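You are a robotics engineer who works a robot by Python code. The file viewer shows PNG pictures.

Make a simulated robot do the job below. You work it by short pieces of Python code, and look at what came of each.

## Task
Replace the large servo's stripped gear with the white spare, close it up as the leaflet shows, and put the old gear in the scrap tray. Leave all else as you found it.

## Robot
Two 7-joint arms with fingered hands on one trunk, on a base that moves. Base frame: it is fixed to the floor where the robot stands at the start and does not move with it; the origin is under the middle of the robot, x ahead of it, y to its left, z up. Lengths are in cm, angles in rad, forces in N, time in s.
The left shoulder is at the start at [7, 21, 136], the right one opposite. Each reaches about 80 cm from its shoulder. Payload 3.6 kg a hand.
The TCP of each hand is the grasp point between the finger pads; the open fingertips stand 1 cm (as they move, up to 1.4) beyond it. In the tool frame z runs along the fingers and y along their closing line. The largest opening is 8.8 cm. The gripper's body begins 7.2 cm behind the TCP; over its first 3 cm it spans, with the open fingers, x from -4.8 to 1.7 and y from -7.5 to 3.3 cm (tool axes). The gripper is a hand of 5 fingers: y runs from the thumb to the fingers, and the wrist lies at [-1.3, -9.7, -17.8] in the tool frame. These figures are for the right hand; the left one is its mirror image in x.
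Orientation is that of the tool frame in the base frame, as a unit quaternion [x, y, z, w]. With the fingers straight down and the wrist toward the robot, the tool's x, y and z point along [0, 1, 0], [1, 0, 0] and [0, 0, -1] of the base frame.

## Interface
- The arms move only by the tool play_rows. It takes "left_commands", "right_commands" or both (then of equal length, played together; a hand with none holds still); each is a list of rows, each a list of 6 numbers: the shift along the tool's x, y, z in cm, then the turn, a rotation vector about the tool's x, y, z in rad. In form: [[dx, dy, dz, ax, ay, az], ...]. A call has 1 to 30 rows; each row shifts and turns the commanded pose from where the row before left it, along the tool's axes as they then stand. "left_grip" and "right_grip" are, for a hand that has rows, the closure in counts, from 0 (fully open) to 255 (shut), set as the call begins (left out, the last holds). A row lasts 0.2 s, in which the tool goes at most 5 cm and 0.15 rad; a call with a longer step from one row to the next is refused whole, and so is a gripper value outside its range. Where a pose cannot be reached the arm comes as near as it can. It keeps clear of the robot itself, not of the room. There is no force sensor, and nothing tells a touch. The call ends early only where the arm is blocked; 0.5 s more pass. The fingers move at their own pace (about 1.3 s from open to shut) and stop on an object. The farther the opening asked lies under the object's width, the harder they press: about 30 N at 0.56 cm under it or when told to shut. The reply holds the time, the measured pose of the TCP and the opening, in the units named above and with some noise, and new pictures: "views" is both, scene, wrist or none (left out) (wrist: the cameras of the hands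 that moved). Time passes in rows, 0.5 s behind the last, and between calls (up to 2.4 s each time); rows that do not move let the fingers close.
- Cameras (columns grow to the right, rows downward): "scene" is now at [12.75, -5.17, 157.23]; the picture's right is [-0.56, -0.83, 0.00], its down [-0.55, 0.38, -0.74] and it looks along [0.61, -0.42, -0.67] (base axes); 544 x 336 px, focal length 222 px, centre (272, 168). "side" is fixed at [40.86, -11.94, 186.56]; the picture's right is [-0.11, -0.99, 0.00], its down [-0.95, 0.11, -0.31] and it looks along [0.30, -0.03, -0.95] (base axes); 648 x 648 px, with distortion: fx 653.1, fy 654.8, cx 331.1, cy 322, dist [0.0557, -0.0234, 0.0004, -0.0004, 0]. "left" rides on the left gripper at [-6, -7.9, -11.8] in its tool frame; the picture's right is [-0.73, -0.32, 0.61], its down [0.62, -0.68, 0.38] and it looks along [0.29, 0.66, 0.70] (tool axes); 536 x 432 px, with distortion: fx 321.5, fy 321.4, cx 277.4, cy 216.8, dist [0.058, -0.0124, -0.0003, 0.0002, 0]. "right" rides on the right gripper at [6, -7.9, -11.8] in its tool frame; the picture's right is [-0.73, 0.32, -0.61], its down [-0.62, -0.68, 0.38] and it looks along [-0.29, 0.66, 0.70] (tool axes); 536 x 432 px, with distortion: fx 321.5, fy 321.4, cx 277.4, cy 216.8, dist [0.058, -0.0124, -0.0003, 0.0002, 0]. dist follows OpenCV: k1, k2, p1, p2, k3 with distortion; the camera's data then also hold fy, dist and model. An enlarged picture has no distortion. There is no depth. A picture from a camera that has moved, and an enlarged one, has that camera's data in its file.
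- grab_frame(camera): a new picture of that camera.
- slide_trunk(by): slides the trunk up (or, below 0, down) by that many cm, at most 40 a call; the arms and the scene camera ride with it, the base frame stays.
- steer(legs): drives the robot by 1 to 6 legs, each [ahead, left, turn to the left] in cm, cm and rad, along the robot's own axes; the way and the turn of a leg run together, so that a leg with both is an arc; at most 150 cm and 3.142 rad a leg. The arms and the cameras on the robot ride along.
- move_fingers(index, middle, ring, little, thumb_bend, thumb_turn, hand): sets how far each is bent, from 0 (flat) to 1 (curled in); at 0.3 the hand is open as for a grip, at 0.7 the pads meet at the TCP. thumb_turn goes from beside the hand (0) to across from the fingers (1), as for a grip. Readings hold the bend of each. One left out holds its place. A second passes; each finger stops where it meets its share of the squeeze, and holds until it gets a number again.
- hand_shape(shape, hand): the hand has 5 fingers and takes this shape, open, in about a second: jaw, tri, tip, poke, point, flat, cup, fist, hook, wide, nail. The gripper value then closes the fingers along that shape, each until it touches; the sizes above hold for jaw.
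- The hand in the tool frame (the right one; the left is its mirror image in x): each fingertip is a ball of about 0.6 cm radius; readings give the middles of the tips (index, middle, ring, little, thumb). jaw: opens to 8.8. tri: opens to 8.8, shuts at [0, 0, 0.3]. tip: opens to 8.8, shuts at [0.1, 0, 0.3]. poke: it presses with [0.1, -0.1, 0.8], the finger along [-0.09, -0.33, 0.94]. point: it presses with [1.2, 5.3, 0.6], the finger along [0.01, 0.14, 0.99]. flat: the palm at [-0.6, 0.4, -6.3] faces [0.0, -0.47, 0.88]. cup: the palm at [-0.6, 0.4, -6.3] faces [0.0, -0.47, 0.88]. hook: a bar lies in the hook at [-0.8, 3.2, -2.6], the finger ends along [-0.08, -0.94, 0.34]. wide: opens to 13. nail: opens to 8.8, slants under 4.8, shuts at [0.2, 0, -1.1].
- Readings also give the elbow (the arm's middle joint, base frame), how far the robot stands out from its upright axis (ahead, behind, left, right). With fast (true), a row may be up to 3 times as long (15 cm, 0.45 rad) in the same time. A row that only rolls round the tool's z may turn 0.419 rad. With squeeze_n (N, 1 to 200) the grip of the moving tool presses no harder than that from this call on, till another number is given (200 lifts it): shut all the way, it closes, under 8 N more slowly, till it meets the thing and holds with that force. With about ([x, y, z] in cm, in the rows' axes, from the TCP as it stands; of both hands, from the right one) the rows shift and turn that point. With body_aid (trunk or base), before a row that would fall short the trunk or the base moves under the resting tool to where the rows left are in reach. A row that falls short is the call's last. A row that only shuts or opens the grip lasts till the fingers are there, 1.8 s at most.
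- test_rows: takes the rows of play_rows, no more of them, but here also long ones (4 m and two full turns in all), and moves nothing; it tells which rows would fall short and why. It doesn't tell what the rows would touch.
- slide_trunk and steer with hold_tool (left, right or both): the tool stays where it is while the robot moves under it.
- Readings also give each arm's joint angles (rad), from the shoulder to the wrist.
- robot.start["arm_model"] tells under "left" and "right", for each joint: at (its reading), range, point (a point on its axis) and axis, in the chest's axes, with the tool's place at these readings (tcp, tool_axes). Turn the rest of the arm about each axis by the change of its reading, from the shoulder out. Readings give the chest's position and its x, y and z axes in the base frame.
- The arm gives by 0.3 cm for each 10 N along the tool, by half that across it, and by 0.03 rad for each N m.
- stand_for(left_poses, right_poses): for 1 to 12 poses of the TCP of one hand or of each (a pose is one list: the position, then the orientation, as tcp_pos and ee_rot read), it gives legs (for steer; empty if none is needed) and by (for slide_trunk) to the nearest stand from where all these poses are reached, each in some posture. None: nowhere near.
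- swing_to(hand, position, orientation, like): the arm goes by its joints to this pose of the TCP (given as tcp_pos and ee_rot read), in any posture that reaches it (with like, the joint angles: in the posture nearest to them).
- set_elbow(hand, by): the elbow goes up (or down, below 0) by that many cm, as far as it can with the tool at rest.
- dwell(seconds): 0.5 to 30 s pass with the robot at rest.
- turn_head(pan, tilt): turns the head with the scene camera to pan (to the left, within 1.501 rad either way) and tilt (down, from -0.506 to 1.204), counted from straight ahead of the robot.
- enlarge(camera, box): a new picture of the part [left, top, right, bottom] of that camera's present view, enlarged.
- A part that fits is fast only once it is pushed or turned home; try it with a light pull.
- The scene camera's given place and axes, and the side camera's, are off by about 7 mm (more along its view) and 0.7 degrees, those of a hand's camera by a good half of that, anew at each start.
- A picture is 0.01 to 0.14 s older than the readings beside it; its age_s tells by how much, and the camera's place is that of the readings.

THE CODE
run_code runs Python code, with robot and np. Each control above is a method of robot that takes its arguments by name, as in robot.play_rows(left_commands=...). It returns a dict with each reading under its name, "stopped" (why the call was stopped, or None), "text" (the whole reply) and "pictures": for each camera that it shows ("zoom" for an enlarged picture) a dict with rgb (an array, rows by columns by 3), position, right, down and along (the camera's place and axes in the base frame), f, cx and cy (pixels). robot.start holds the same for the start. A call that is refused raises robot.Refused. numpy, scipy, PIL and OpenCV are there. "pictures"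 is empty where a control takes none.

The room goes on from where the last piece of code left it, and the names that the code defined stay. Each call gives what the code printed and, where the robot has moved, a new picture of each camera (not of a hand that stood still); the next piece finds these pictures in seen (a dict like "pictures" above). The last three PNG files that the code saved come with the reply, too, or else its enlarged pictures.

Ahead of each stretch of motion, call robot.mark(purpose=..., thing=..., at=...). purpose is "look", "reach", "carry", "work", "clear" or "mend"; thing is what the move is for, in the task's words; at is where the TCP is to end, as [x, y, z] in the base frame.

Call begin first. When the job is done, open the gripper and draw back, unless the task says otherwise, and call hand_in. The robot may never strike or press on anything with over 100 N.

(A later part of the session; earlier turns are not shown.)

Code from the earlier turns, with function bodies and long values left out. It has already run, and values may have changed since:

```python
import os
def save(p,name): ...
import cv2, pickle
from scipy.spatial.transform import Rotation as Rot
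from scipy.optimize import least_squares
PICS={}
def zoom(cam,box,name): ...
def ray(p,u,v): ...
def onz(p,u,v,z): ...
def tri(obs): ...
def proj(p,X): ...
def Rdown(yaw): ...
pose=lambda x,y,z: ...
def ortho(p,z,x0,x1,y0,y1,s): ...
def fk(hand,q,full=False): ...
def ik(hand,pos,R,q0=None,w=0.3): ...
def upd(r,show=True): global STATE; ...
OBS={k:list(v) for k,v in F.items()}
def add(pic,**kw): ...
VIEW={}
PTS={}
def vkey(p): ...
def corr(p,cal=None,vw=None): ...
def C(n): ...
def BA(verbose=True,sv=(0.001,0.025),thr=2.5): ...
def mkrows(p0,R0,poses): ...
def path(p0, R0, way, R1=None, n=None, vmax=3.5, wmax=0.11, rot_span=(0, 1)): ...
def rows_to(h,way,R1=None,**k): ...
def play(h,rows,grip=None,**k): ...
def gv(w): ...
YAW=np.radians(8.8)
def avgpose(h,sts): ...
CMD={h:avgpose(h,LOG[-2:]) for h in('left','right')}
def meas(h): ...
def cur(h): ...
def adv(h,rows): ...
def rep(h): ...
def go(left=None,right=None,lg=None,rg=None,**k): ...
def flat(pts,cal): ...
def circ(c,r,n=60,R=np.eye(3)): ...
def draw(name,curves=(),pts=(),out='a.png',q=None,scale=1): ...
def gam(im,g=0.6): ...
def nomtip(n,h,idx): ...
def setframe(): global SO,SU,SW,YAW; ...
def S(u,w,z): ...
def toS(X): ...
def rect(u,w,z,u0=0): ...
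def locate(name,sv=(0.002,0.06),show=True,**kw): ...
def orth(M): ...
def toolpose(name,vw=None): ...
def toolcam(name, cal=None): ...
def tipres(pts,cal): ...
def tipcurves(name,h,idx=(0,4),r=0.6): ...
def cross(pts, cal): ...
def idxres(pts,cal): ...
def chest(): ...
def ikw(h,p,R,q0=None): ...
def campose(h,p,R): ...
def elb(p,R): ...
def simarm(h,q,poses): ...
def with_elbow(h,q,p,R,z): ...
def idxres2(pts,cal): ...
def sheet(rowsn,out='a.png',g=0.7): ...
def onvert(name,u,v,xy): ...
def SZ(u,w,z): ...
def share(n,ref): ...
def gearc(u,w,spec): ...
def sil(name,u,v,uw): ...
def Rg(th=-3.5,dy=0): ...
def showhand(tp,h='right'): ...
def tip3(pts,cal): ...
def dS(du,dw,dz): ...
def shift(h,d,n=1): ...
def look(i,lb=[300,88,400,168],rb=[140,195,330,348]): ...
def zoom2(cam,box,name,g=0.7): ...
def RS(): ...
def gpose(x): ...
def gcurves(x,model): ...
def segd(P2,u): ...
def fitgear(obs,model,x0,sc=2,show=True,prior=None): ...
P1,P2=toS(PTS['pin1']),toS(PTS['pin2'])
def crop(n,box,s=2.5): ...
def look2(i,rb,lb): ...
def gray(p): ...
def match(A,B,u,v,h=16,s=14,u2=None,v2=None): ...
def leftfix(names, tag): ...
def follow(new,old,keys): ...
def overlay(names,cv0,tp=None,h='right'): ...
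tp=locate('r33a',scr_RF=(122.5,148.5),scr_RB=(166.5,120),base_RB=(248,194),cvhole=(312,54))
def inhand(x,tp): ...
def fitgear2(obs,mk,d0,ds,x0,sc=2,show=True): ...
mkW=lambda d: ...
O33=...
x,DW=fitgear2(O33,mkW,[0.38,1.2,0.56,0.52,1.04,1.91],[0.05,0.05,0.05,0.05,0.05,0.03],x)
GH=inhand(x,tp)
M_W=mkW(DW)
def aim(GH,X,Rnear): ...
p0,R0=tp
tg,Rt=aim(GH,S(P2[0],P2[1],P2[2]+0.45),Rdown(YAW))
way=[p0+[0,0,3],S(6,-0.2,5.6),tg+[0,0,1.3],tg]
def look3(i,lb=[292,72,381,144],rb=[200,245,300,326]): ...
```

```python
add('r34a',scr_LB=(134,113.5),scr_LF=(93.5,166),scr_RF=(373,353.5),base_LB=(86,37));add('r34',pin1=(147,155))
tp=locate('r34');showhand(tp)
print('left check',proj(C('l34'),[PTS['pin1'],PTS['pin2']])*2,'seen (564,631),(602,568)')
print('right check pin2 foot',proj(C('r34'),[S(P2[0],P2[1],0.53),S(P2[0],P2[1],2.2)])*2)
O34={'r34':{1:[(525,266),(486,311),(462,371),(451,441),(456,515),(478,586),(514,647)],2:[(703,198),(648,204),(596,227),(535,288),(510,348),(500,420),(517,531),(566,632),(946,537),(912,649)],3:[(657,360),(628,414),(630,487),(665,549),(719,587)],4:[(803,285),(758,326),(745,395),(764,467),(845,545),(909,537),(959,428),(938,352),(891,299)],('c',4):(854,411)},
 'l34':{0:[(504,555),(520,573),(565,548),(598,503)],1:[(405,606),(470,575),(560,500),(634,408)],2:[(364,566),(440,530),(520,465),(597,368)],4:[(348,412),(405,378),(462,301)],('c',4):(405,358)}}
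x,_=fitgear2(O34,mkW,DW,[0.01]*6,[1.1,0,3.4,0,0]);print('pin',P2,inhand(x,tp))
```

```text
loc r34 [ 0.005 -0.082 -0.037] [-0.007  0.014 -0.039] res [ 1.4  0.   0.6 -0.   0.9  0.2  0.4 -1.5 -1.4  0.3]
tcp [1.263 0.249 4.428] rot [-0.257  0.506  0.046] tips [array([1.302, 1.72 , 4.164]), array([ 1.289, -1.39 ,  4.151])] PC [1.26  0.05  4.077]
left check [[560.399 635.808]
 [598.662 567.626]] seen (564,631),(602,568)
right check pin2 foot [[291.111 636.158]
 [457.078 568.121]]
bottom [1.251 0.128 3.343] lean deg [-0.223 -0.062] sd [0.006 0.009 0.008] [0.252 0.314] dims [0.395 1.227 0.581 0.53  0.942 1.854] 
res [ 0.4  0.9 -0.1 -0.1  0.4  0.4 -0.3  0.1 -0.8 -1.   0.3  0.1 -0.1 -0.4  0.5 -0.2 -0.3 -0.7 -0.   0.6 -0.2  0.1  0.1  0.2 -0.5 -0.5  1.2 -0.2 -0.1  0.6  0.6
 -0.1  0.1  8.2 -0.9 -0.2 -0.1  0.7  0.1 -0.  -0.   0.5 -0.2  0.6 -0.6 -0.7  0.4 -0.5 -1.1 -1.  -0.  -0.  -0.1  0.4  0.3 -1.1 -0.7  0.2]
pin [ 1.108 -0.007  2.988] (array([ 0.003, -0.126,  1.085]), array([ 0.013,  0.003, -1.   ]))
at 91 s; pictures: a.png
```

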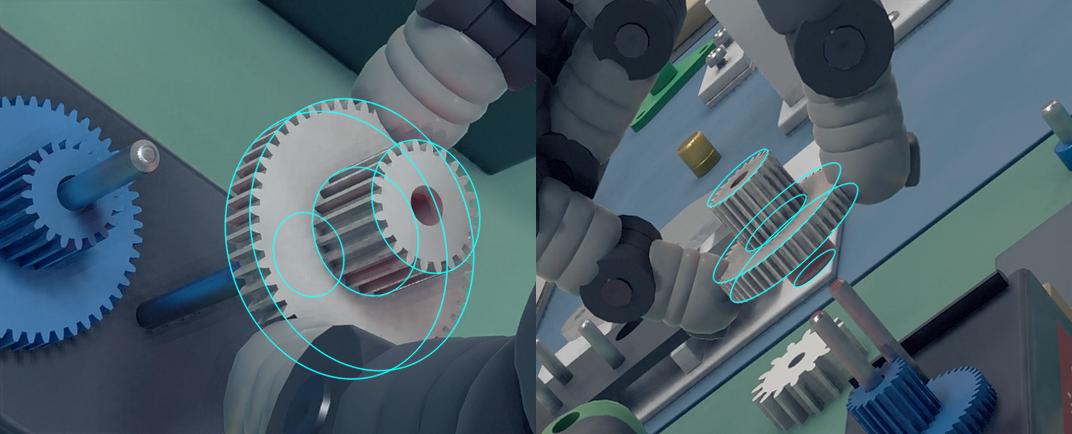

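```python
CMD['right']=tp
r=go(right=shift('right',dS(-0.14,-0.145,-0.17),2))
look3(35)
def followpts(O,old,new,h=14):
    # carry hand-picked outline points over to a new picture by one common shift of the gear's patch
    out={}
    for (n,o),nn in zip(O.items(),new):
        A,B=gray(PICS[n]),gray(PICS[nn]);k=[k for k in o if isinstance(k,tuple)][0];u,v=np.array(o[k])/2
        m=match(A,B,u,v,h=30,s=60);d=(np.array(m[:2])-[u,v])*2;print(nn,'shift',d,m[2])
        out[nn]={k:(np.array(pp)+d) for k,pp in o.items()}
    return out
O34['l34'][0]=[(520,573),(565,548),(598,503)]
follow('r35a','r34a',['scr_LB','scr_LF','scr_RF','base_LB']);follow('r35','r34',['pin1'])
tp=locate('r35');showhand(tp)
O35=followpts(O34,None,['r35','l35'])
x,_=fitgear2(O35,mkW,DW,[0.01]*6,x,show=False);print('pin',P2,inhand(x,tp))
def pinc(P,z0=0.55): return [circ(S(P[0],P[1],z),0.143) for z in(z0,P[2]-0.07)]+[np.array([S(P[0],P[1],z0),S(P[0],P[1],P[2]+0.6)])]
for n,o in(('r35','a.png'),('l35','b.png')):
    PICS['tmp']=dict(PICS[n]);PICS['tmp']['rgb']=gam(PICS[n]['rgb'],0.7);draw('tmp',gcurves(x,M_W+[(0.18,0)])+pinc(P2)+pinc(P1,1.8),out=o,scale=2)
for n in('r35a','r35','l35'): os.remove(n+'.png')
```

```text
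right t 91.9 tcp [65.63 -9.04 88.3 ] yaw 8.76 meas-cmd [ 0.116  0.01  -0.164] [0.12  0.064 0.032] w 1.95
   q [-0.115, 0.272, -0.522, 1.913, -0.185, -1.124, 0.637] tips [[-0.04, 1.47, 0.27], [-0.74, -0.3, -4.83], [-2.06, -0.38, -5.34], [-3.09, -0.5, -5.79], [-0.03, -1.64, 0.27]] bend [0.62, 1.0, 1.0, 1.0, 0.6, 1.0]
["right joints allow a turn about the tool's z of: [0.698, -4.363]"]
leftfix 13 moved [-0.014  0.012  0.069] [-0.052 -0.021 -0.019] res px 2.2
lost pin1 (np.float32(137.87769), np.float32(161.33707), 0.4858471155166626)
loc r35 [-0.044 -0.142  0.009] [ 0.07  -0.052  0.086] res [ 0.6 -0.1  0.   0.3  0.3  0.6 -0.2 -1.2]
tcp [1.045 0.193 4.249] rot [-0.323  0.54   0.02 ] tips [array([1.083, 1.665, 3.987]), array([ 1.071, -1.445,  3.969])] PC [ 1.041 -0.005  3.898]
r35 shift [-0.007 -0.006] 0.9995025396347046
l35 shift [21.663 25.915] 0.7617354393005371
bottom [1.039 0.078 3.14 ] lean deg [-0.054  0.161] sd [0.006 0.009 0.008] [0.252 0.314] dims [0.392 1.23  0.583 0.535 0.946 1.857] 
res [ 0.4  0.9 -0.2 -0.1  0.3  0.3 -0.4  0.4 -0.6 -0.9  0.3  0.1  0.  -0.2  0.6  0.1 -0.4 -0.7 -0.1  0.6 -0.4 -0.2  0.1  0.2 -0.4 -0.4  1.2 -0.3  0.   0.9  0.8
 -0.1  0.2 -1.  -0.3  0.1  0.4  0.1 -0.1  0.1  0.1 -0.2  0.6 -0.5 -0.9  0.6 -0.1 -1.7 -0.9 -0.   0.  -0.4  0.6  0.4 -0.6 -0.3  0.4]
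pin [ 1.108 -0.007  2.988] (array([-0.005, -0.121,  1.108]), array([ 0.01 ,  0.008, -1.   ]))
at 92 s; pictures: scene, side, a.png, b.png
```

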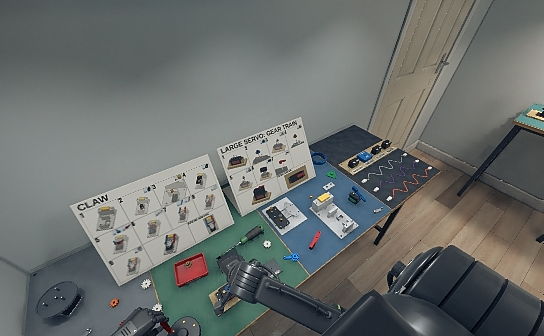

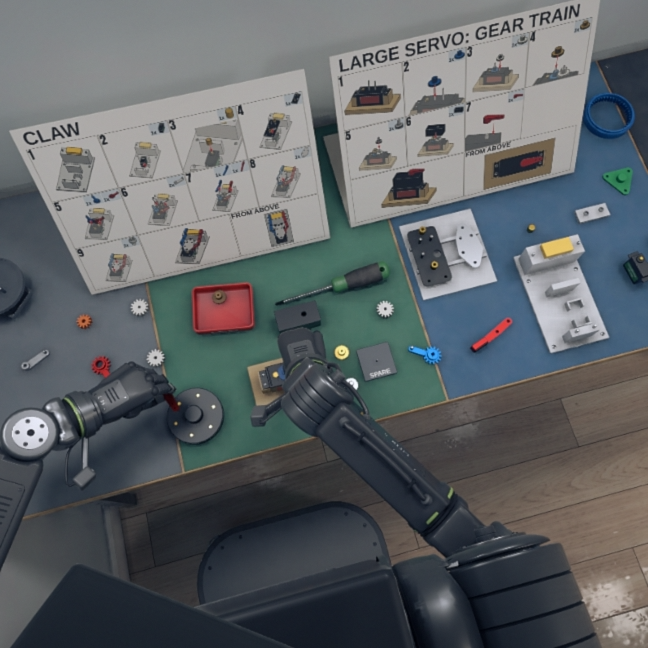

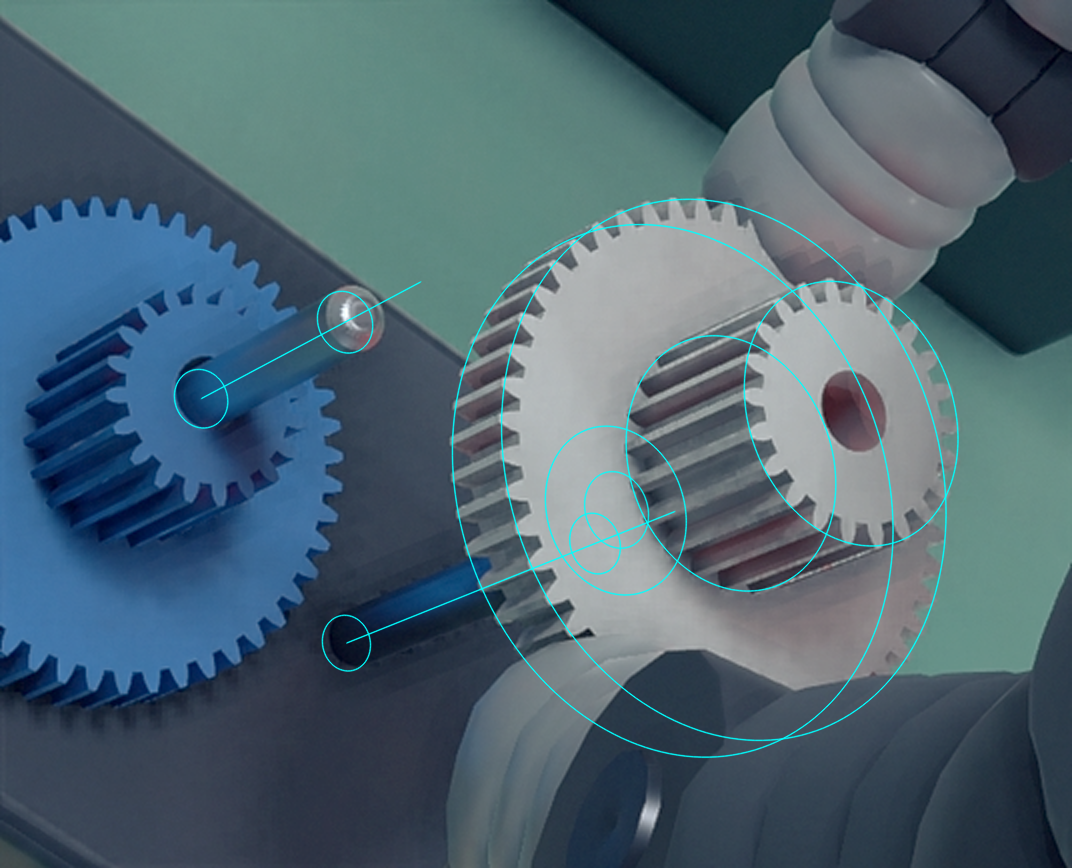

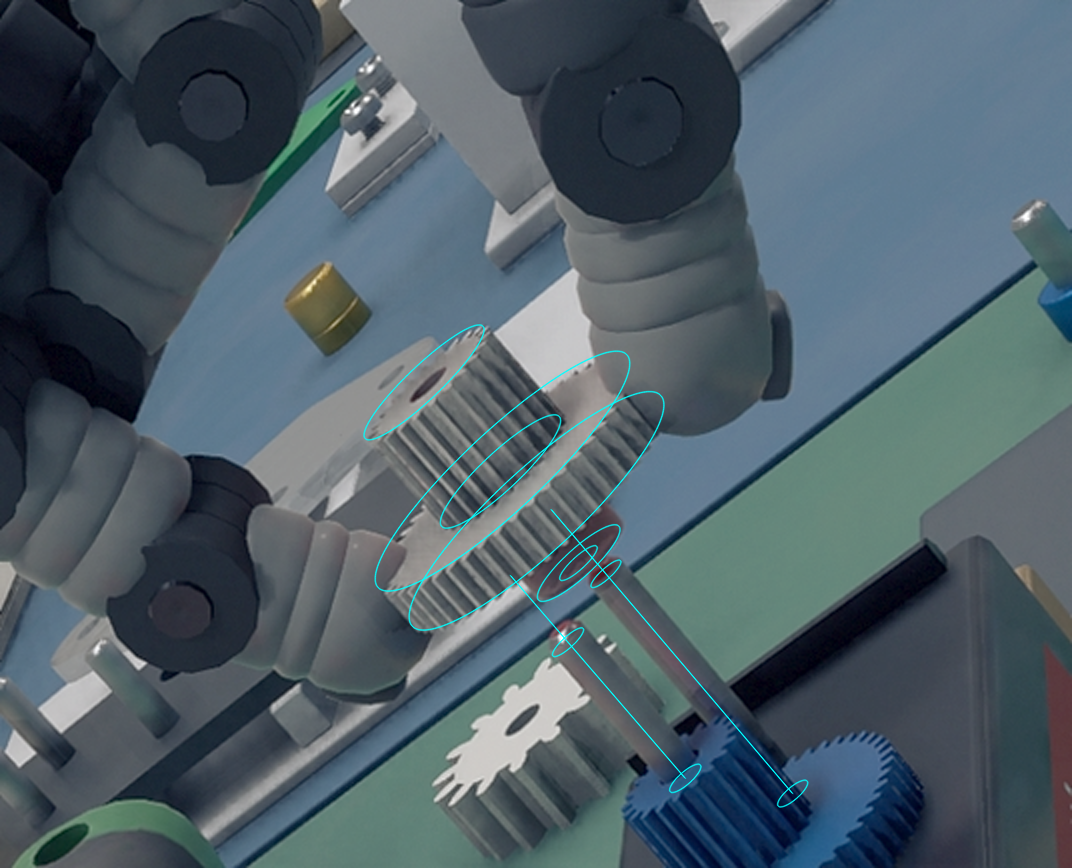

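```python
PTS['foot2']=S(P2[0],P2[1],0.55)
add('r35',pin1=(178,156.5),foot2=(177,317.5))
def locate(name,sv=(0.003,0.1),show=True,**kw):
    p=PICS[name]
    if kw: add(name,**kw)
    key=vkey(p);ob=[(PICS[n],PTS[k],u,v,(0.4 if k in('pin1','pin2','foot2') else 1.5 if k.startswith(('base','pad')) else 0.8)*max(1,PICS[n]['f']/1200)) for k,o in OBS.items() if k in PTS for n,u,v in o if vkey(PICS[n])==key]
    def f(x): return np.concatenate([(proj(corr(pp,None,x),X)[0]-[u,v])/s for pp,X,u,v,s in ob]+[x[:3]/sv[0],x[3:]/sv[1]])
    s=least_squares(f,np.zeros(6),loss='soft_l1',f_scale=2);VIEW[key]=s.x
    if show: print('loc',name,np.degrees(s.x[:3]),s.x[3:],'res',s.fun[:-6].round(1))
    return toolpose(name)
tp=locate('r35');showhand(tp)
O35['l35']={0:[(543,599),(587,574),(621,529)],1:[(429,632),(494,601),(584,526),(658,434)],2:[(388,592),(464,556),(544,491),(621,394)],4:[(372,438),(429,404),(486,327)],('c',4):(429,384)}
x,_=fitgear2(O35,mkW,DW,[0.01]*6,x,show=False);print('pin',P2,inhand(x,tp))
# pin edges in the left picture, by brightness across the pin
def pinoffset(n,P,z0,z1):
    q=C(n);A=np.asarray(PICS[n]['rgb']).astype(np.float32);a,b=proj(q,[S(P[0],P[1],z0),S(P[0],P[1],z1)]);t=(b-a)/np.linalg.norm(b-a);nn=np.array([-t[1],t[0]])
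    s=np.arange(-25,25.01,0.25);prof=np.mean([cv2.remap(A,*[(c[None]+s[:,None]*nn-0.5)[:,j].astype(np.float32)[None] for j in(0,1)],cv2.INTER_LINEAR)[0] for c in np.linspace(a,b,20)],0)
    g=np.linalg.norm(prof[4:]-prof[:-4],axis=1);sc=s[2:-2];ppc=np.linalg.norm(proj(q,S(P[0],P[1]+1,z0))[0]-a)
    lo=sc[np.argmax(g*((sc<-5)&(sc>-16)))];hi=sc[np.argmax(g*((sc>5)&(sc<16)))];return 'edges',lo,hi,'centre px',(lo+hi)/2,'normal',nn,'px/cm w',ppc
print(pinoffset('l35',P2,2.3,2.8));print(pinoffset('l35',P1,2.4,3.0))
```

```text
loc r35 [ 0.062 -0.006 -0.202] [ 0.103 -0.057  0.074] res [ 2.6 -2.1  0.7 -0.4  0.9 -0.3 -0.  -1.3  0.4 -0.5 -1.9  1.8]
tcp [1.059 0.179 4.208] rot [-0.206  0.665  0.232] tips [array([1.102, 1.65 , 3.943]), array([ 1.079, -1.46 ,  3.932])] PC [ 1.054 -0.02   3.857]
bottom [1.036 0.049 3.124] lean deg [0.137 0.242] sd [0.006 0.008 0.009] [0.252 0.307] dims [0.39  1.229 0.582 0.534 0.944 1.853] 
res [ 0.1  0.7 -0.2 -0.1  0.5  0.5 -0.2  0.  -0.9 -1.2  0.2  0.1  0.1 -0.1  0.8  0.1 -0.3 -0.8 -0.1  0.7 -0.2  0.  -0.   0.3 -0.2 -0.2  1.4 -0.3 -0.1  0.7  0.6
  0.   0.1  0.3 -1.2 -1.3  0.8  0.1 -0.2 -0.5  0.6 -0.4  0.3 -1.1 -0.6  0.2 -1.2 -0.7 -1.2  0.   0.  -0.6  0.5  0.3 -0.6 -0.5  0. ]
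pin [ 1.108 -0.007  2.988] (array([ 0.01 , -0.134,  1.084]), array([ 0.009,  0.008, -1.   ]))
('edges', np.float64(-9.75), np.float64(10.25), 'centre px', np.float64(0.25), 'normal', array([ 0.762, -0.648]), 'px/cm w', np.float64(64.03867910121451))
('edges', np.float64(-9.75), np.float64(11.5), 'centre px', np.float64(0.875), 'normal', array([ 0.758, -0.653]), 'px/cm w', np.float64(66.20160921024083))
at 92 s; pictures: none, as the robot has not moved
```

```python
CMD['right']=tp
r=go(right=shift('right',dS(0.065,-0.05,-0.02),1))
look3(36)
follow('r36a','r35a',['scr_LB','scr_LF','scr_RF','base_LB']);follow('r36','r35',['pin1','foot2'])
tp=locate('r36');showhand(tp)
def followpts(O,new,h=14):
    out={}
    for (n,o),nn in zip(O.items(),new):
        A,B=gray(PICS[n]),gray(PICS[nn]);k=[k for k in o if isinstance(k,tuple)][0];u,v=np.array(o[k])/2
        if nn[0]=='l': u,v=u+26,v+36
        m=match(A,B,u,v,h=24,s=60);d=(np.array(m[:2])-[u,v])*2;print(nn,'shift',d,m[2])
        out[nn]={k:(np.array(pp)+d) for k,pp in o.items()}
    return out
O36=followpts(O35,['r36','l36'])
x,_=fitgear2(O36,mkW,DW,[0.01]*6,x,show=False);print('pin',P2,inhand(x,tp))
def showfit(i,x,model,pins):
    for n,o in(('r%d'%i,'a.png'),('l%d'%i,'b.png')):
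        PICS['tmp']=dict(PICS[n]);PICS['tmp']['rgb']=gam(PICS[n]['rgb'],0.7);draw('tmp',gcurves(x,model+[(0.18,0)])+pins,out=o,scale=2)
    for n in('r%da','r%d','l%d'):
        if os.path.exists(n%i+'.png'): os.remove(n%i+'.png')
showfit(36,x,M_W,pinc(P2)+pinc(P1,1.8))
```

```text
right t 92.6 tcp [65.54 -9.14 88.34] yaw 8.76 meas-cmd [ 0.001 -0.093 -0.054] [-0.03  -0.011  0.217] w 1.95
   q [-0.12, 0.276, -0.522, 1.915, -0.187, -1.121, 0.639] tips [[-0.04, 1.47, 0.27], [-0.74, -0.3, -4.83], [-2.06, -0.38, -5.34], [-3.09, -0.5, -5.79], [-0.03, -1.64, 0.27]] bend [0.62, 1.0, 1.0, 1.0, 0.6, 1.0]
["right joints allow a turn about the tool's z of: [0.698, -4.363]"]
leftfix 13 moved [-0.02   0.036  0.068] [-0.048 -0.028 -0.02 ] res px 2.36
lost scr_RF (np.float32(385.59674), np.float32(349.66315), 0.6551957130432129)
loc r36 [ 0.107  0.082 -0.297] [ 0.061 -0.045 -0.032] res [ 0.8  0.3  0.8  0.   0.1 -1.2  0.4 -0.5 -1.   0.7]
tcp [1.143 0.05  4.133] rot [-0.075  0.772  0.383] tips [array([1.189, 1.52 , 3.864]), array([ 1.158, -1.59 ,  3.86 ])] PC [ 1.137 -0.15   3.782]
r36 shift [-0.004 -0.006] 0.9995205998420715
l36 shift [19.641 -7.421] 0.9560848474502563
bottom [ 1.116 -0.086  3.05 ] lean deg [0.24  0.445] sd [0.006 0.009 0.009] [0.252 0.319] dims [0.392 1.229 0.582 0.534 0.943 1.852] 
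res [ 0.1  0.7 -0.2 -0.1  0.5  0.6 -0.2  0.1 -0.9 -1.2  0.1  0.1  0.1 -0.1  0.8  0.1 -0.3 -0.8 -0.1  0.7 -0.2  0.  -0.1  0.2 -0.2 -0.1  1.5 -0.2 -0.1  0.7  0.5
  0.1 -0.   0.5 -1.3 -1.8  1.   0.1 -0.2 -0.6  0.7 -0.4  0.4 -1.2 -0.5  0.1 -1.6 -0.4 -1.3  0.   0.  -0.4  0.5  0.4 -0.6 -0.6 -0. ]
pin [ 1.108 -0.007  2.988] (array([ 0.011, -0.137,  1.083]), array([ 0.009,  0.009, -1.   ]))
at 93 s; pictures: scene, side, a.png, b.png
```

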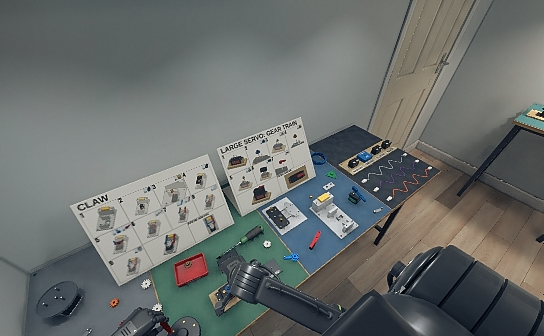

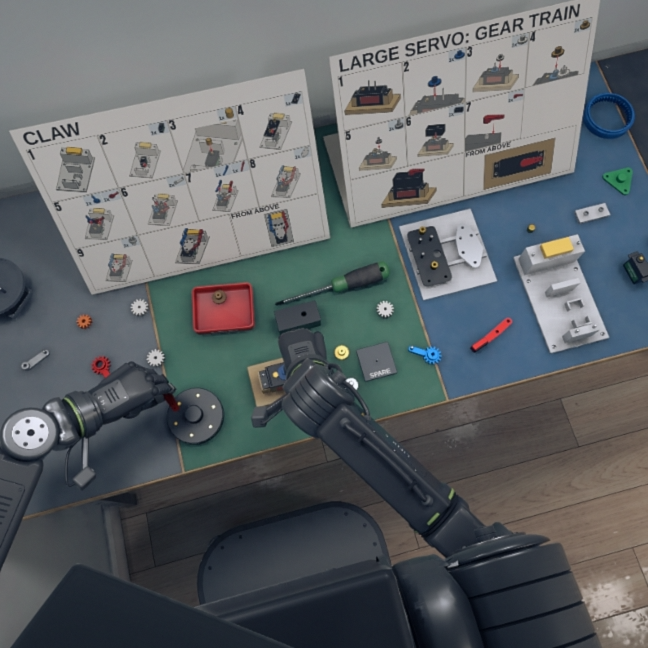

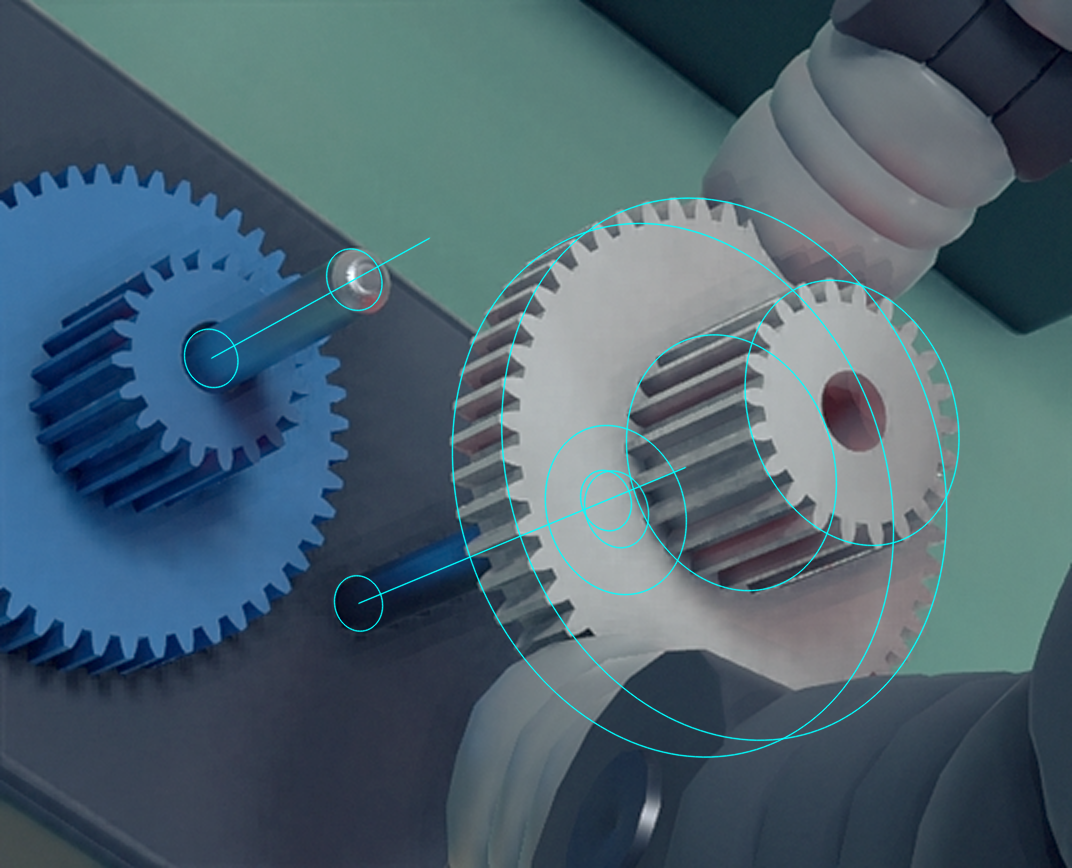

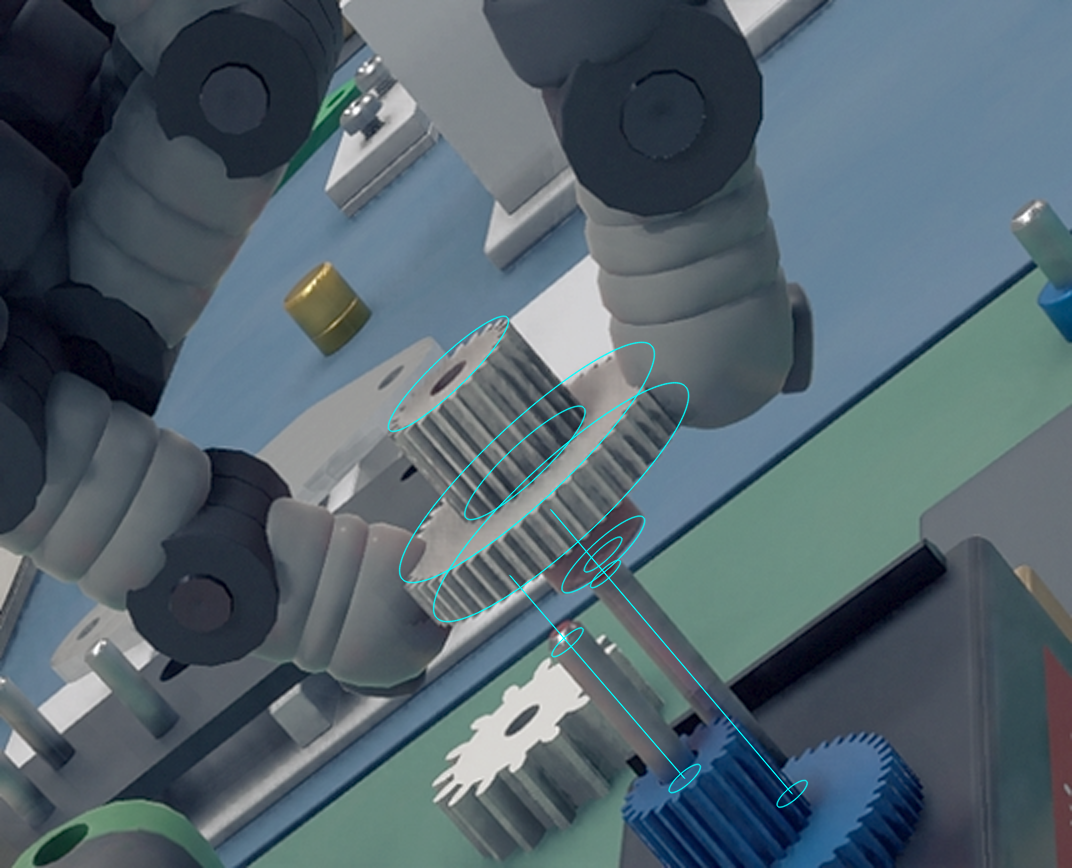

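```python
CMD['right']=tp
robot.mark(purpose='work',thing='white spare gear',at=list(tp[0]+[0,0,-2.5]))
r=go(right=shift('right',dS(0,0.035,-0.05),1)+shift('right',dS(0,0,-0.55),3))
look3(37,lb=[300,84,389,156])
```

```text
right t 93.9 tcp [65.56 -8.99 87.81] yaw 8.76 meas-cmd [0.062 0.083 0.072] [-0.278 -0.169  0.367] w 1.97
   q [-0.12, 0.271, -0.524, 1.895, -0.192, -1.105, 0.642] tips [[-0.04, 1.47, 0.27], [-0.74, -0.3, -4.83], [-2.06, -0.38, -5.34], [-3.09, -0.5, -5.79], [-0.03, -1.64, 0.27]] bend [0.62, 1.0, 1.0, 1.0, 0.6, 1.0]
["right joints allow a turn about the tool's z of: [0.698, -4.363]"]
leftfix 13 moved [-0.018  0.023  0.067] [-0.045 -0.031 -0.025] res px 2.37
at 94 s; pictures: scene, right, side, r37a.png, r37.png, l37.png
```

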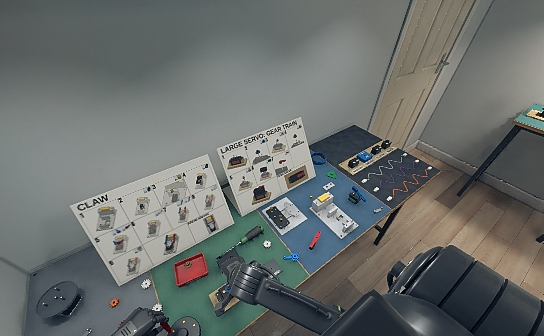

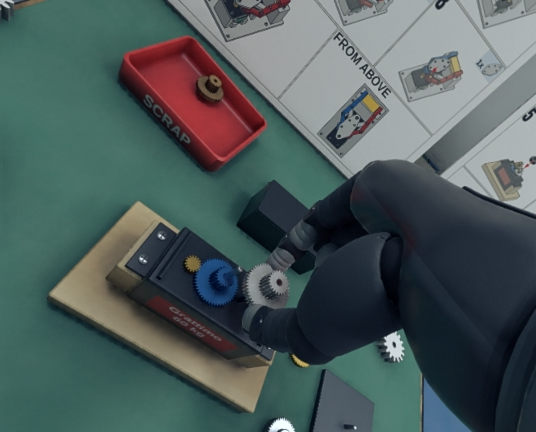

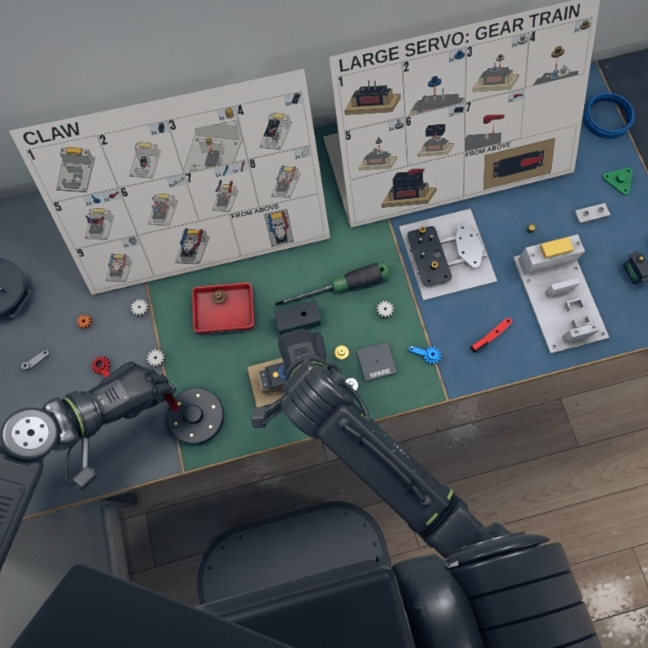

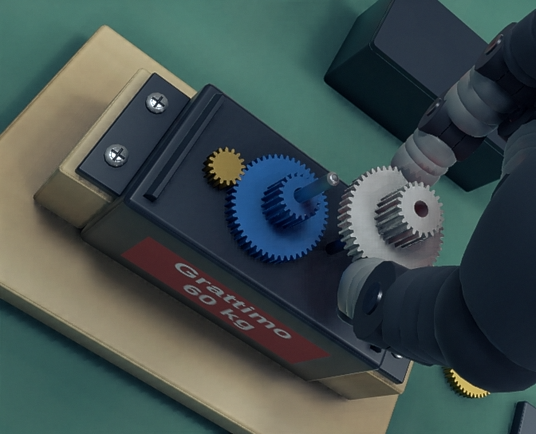

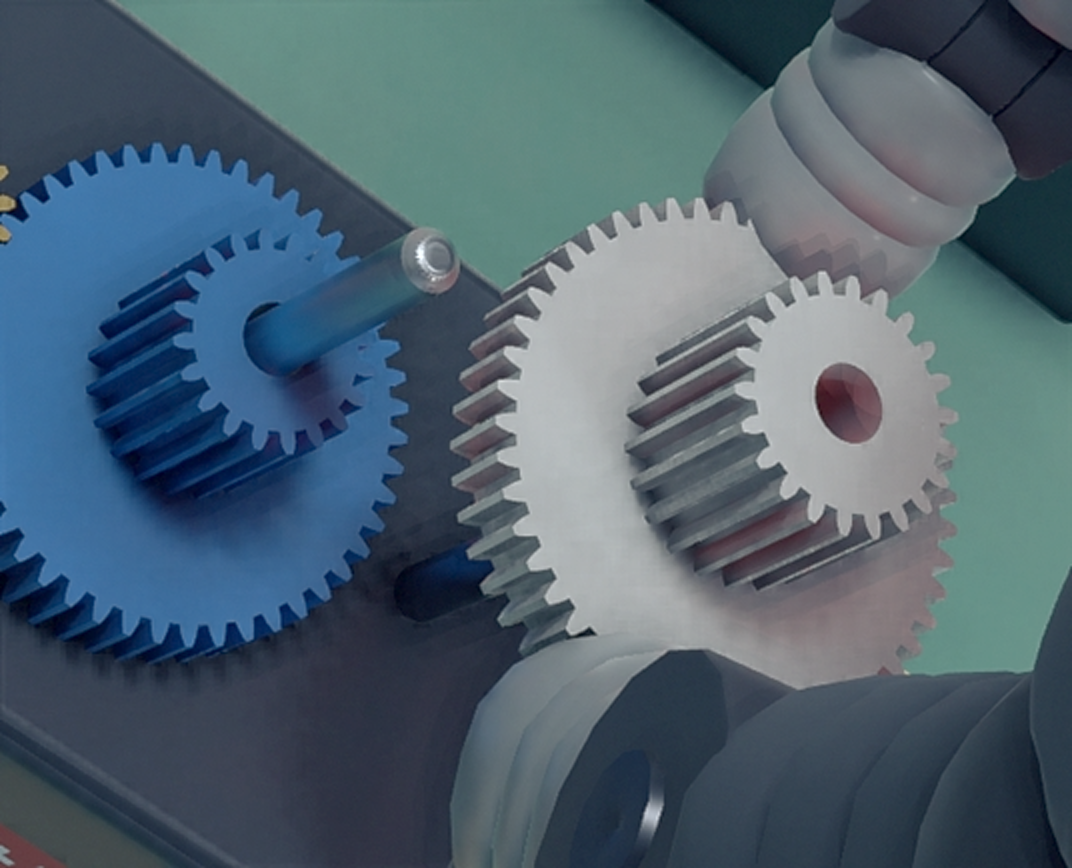

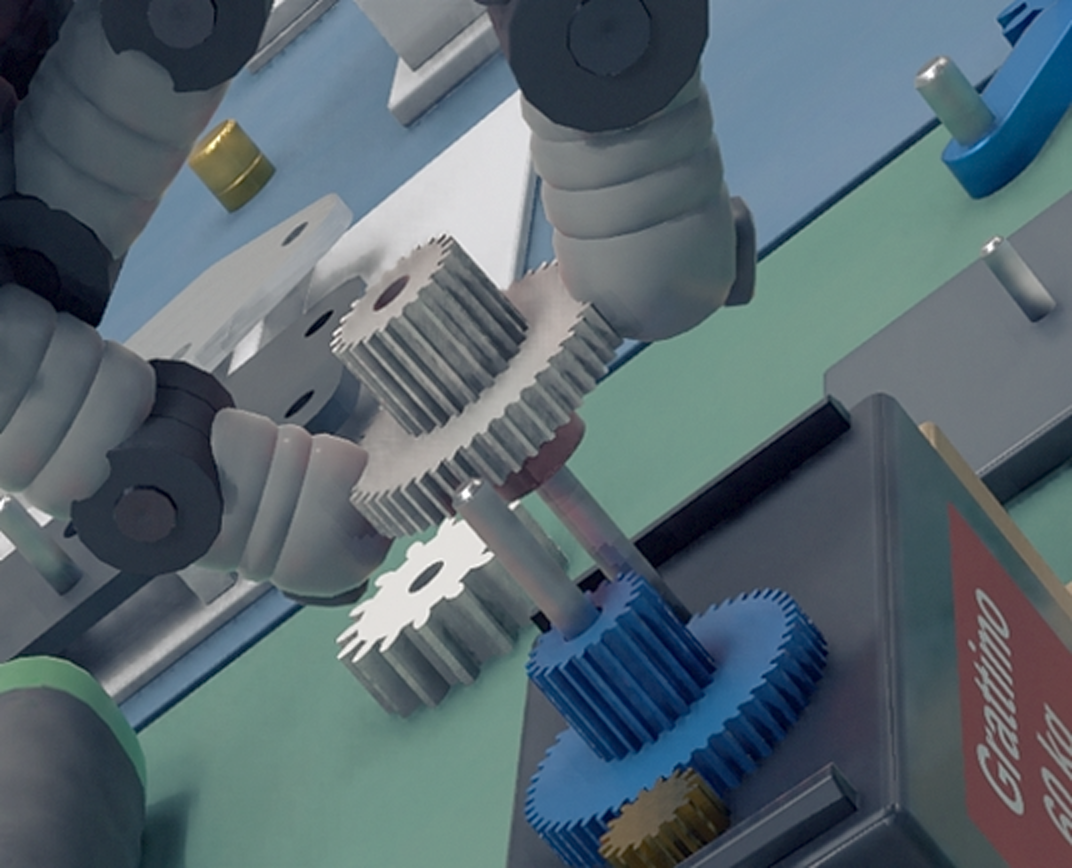

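```python
r=go(right=shift('right',dS(0.03,0,-1.5),6))
look3(38,lb=[305,92,394,164])
```

```text
right t 95.5 tcp [65.65 -9.09 86.35] yaw 8.76 meas-cmd [0.148 0.012 0.112] [-0.116 -0.157  0.367] w 1.97
   q [-0.12, 0.265, -0.524, 1.845, -0.201, -1.058, 0.651] tips [[-0.04, 1.47, 0.27], [-0.74, -0.3, -4.83], [-2.06, -0.38, -5.34], [-3.09, -0.5, -5.79], [-0.03, -1.64, 0.27]] bend [0.62, 1.0, 1.0, 1.0, 0.6, 1.0]
["right joints allow a turn about the tool's z of: [0.698, -4.189]"]
leftfix 13 moved [-0.014  0.008  0.073] [-0.063 -0.028 -0.022] res px 2.63
at 96 s; pictures: scene, right, side, r38a.png, r38.png, l38.png
```

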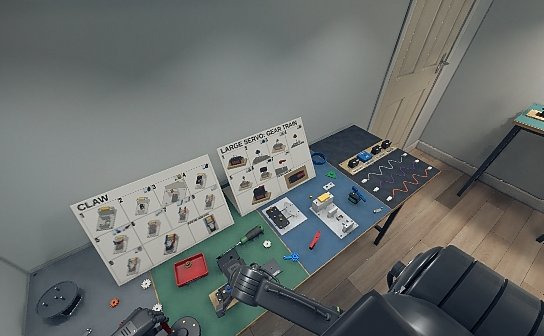

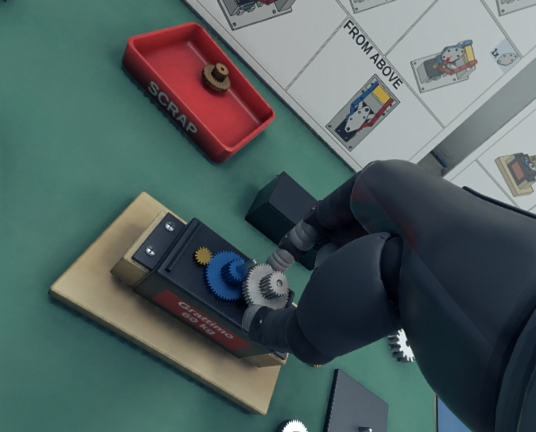

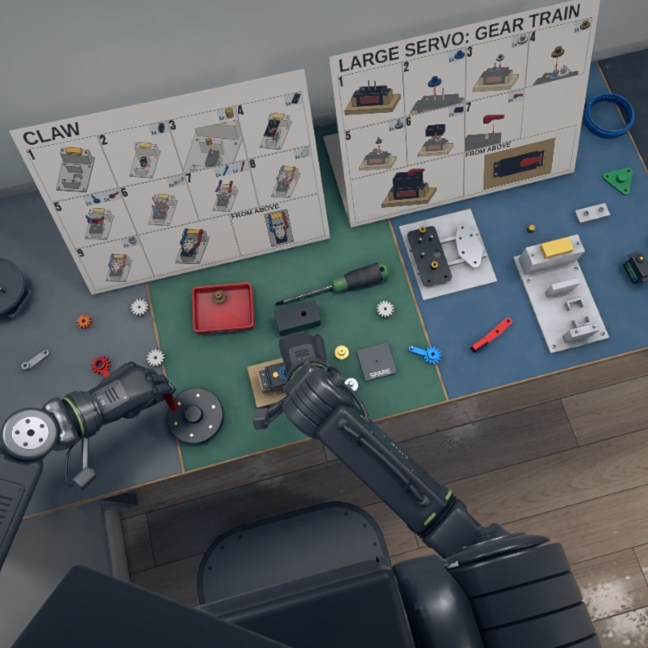

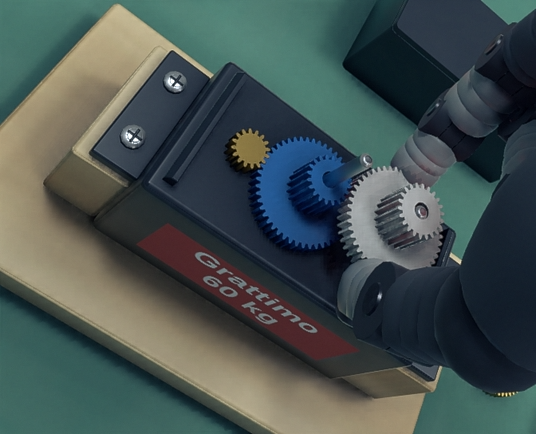

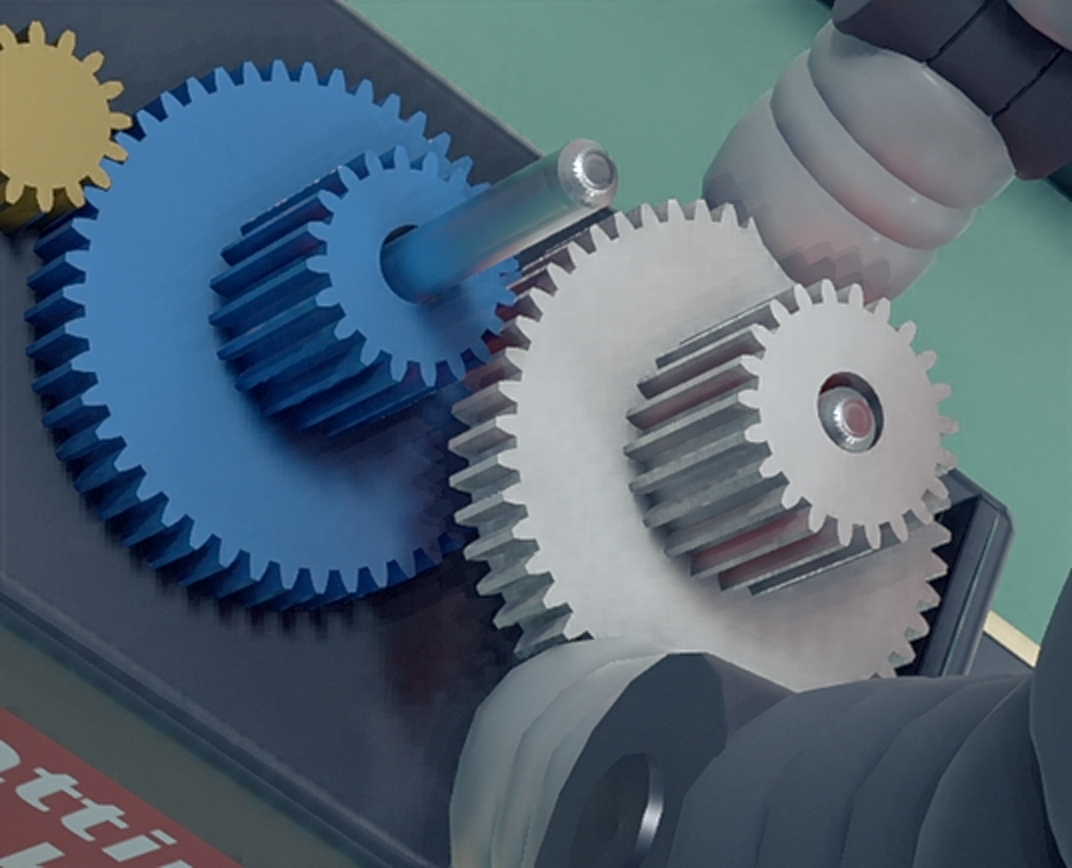

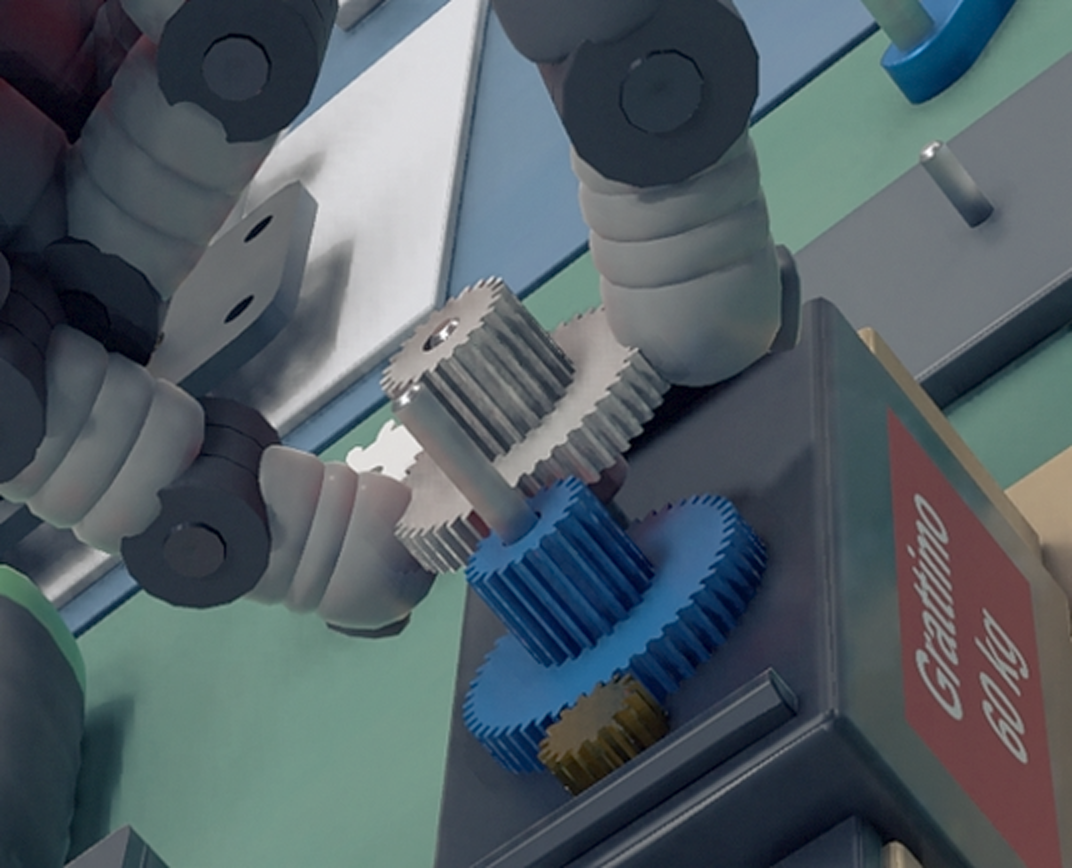

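```python
r=go(right=shift('right',dS(0,0,-0.56),3))
look(39,lb=[305,92,394,164])
robot.mark(purpose='clear',thing='white spare gear',at=list(CMD['right'][0]+[0,0,3]))
r=go(right=[[0]*6],rg=gv(3.3))
look(40,lb=[305,92,394,164]);leftfix(['l40'],40)
sheet([('r39','l39'),('r40','l40')])
zoom('side',[315,320,423,428],'s40')
```

```text
right t 96.4 tcp [65.44 -9.11 85.76] yaw 8.76 meas-cmd [-0.062 -0.008  0.082] [-0.278 -0.169  0.367] w 1.98
   q [-0.124, 0.264, -0.525, 1.829, -0.208, -1.042, 0.656] tips [[-0.04, 1.47, 0.27], [-0.74, -0.3, -4.83], [-2.06, -0.38, -5.34], [-3.09, -0.5, -5.79], [-0.03, -1.64, 0.27]] bend [0.62, 1.0, 1.0, 1.0, 0.6, 1.0]
["right joints allow a turn about the tool's z of: [0.698, -4.189]"]
right t 98.0 tcp [65.53 -8.98 85.82] yaw 8.76 meas-cmd [0.028 0.122 0.142] [-0.116 -0.157  0.367] w 3.28
   q [-0.12, 0.262, -0.525, 1.824, -0.208, -1.038, 0.656] tips [[-0.04, 2.15, 0.35], [-0.77, -0.46, -4.07], [-2.17, -0.53, -4.78], [-3.01, -0.69, -5.25], [-0.09, -2.23, 0.16]] bend [0.54, 0.93, 0.96, 0.98, 0.55, 1.0]
["right joints allow a turn about the tool's z of: [0.698, -4.189]"]
leftfix 13 moved [-0.018  0.026  0.073] [-0.049 -0.025 -0.019] res px 2.18
at 98 s; pictures: scene, right, side, a.png, s40.png
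```

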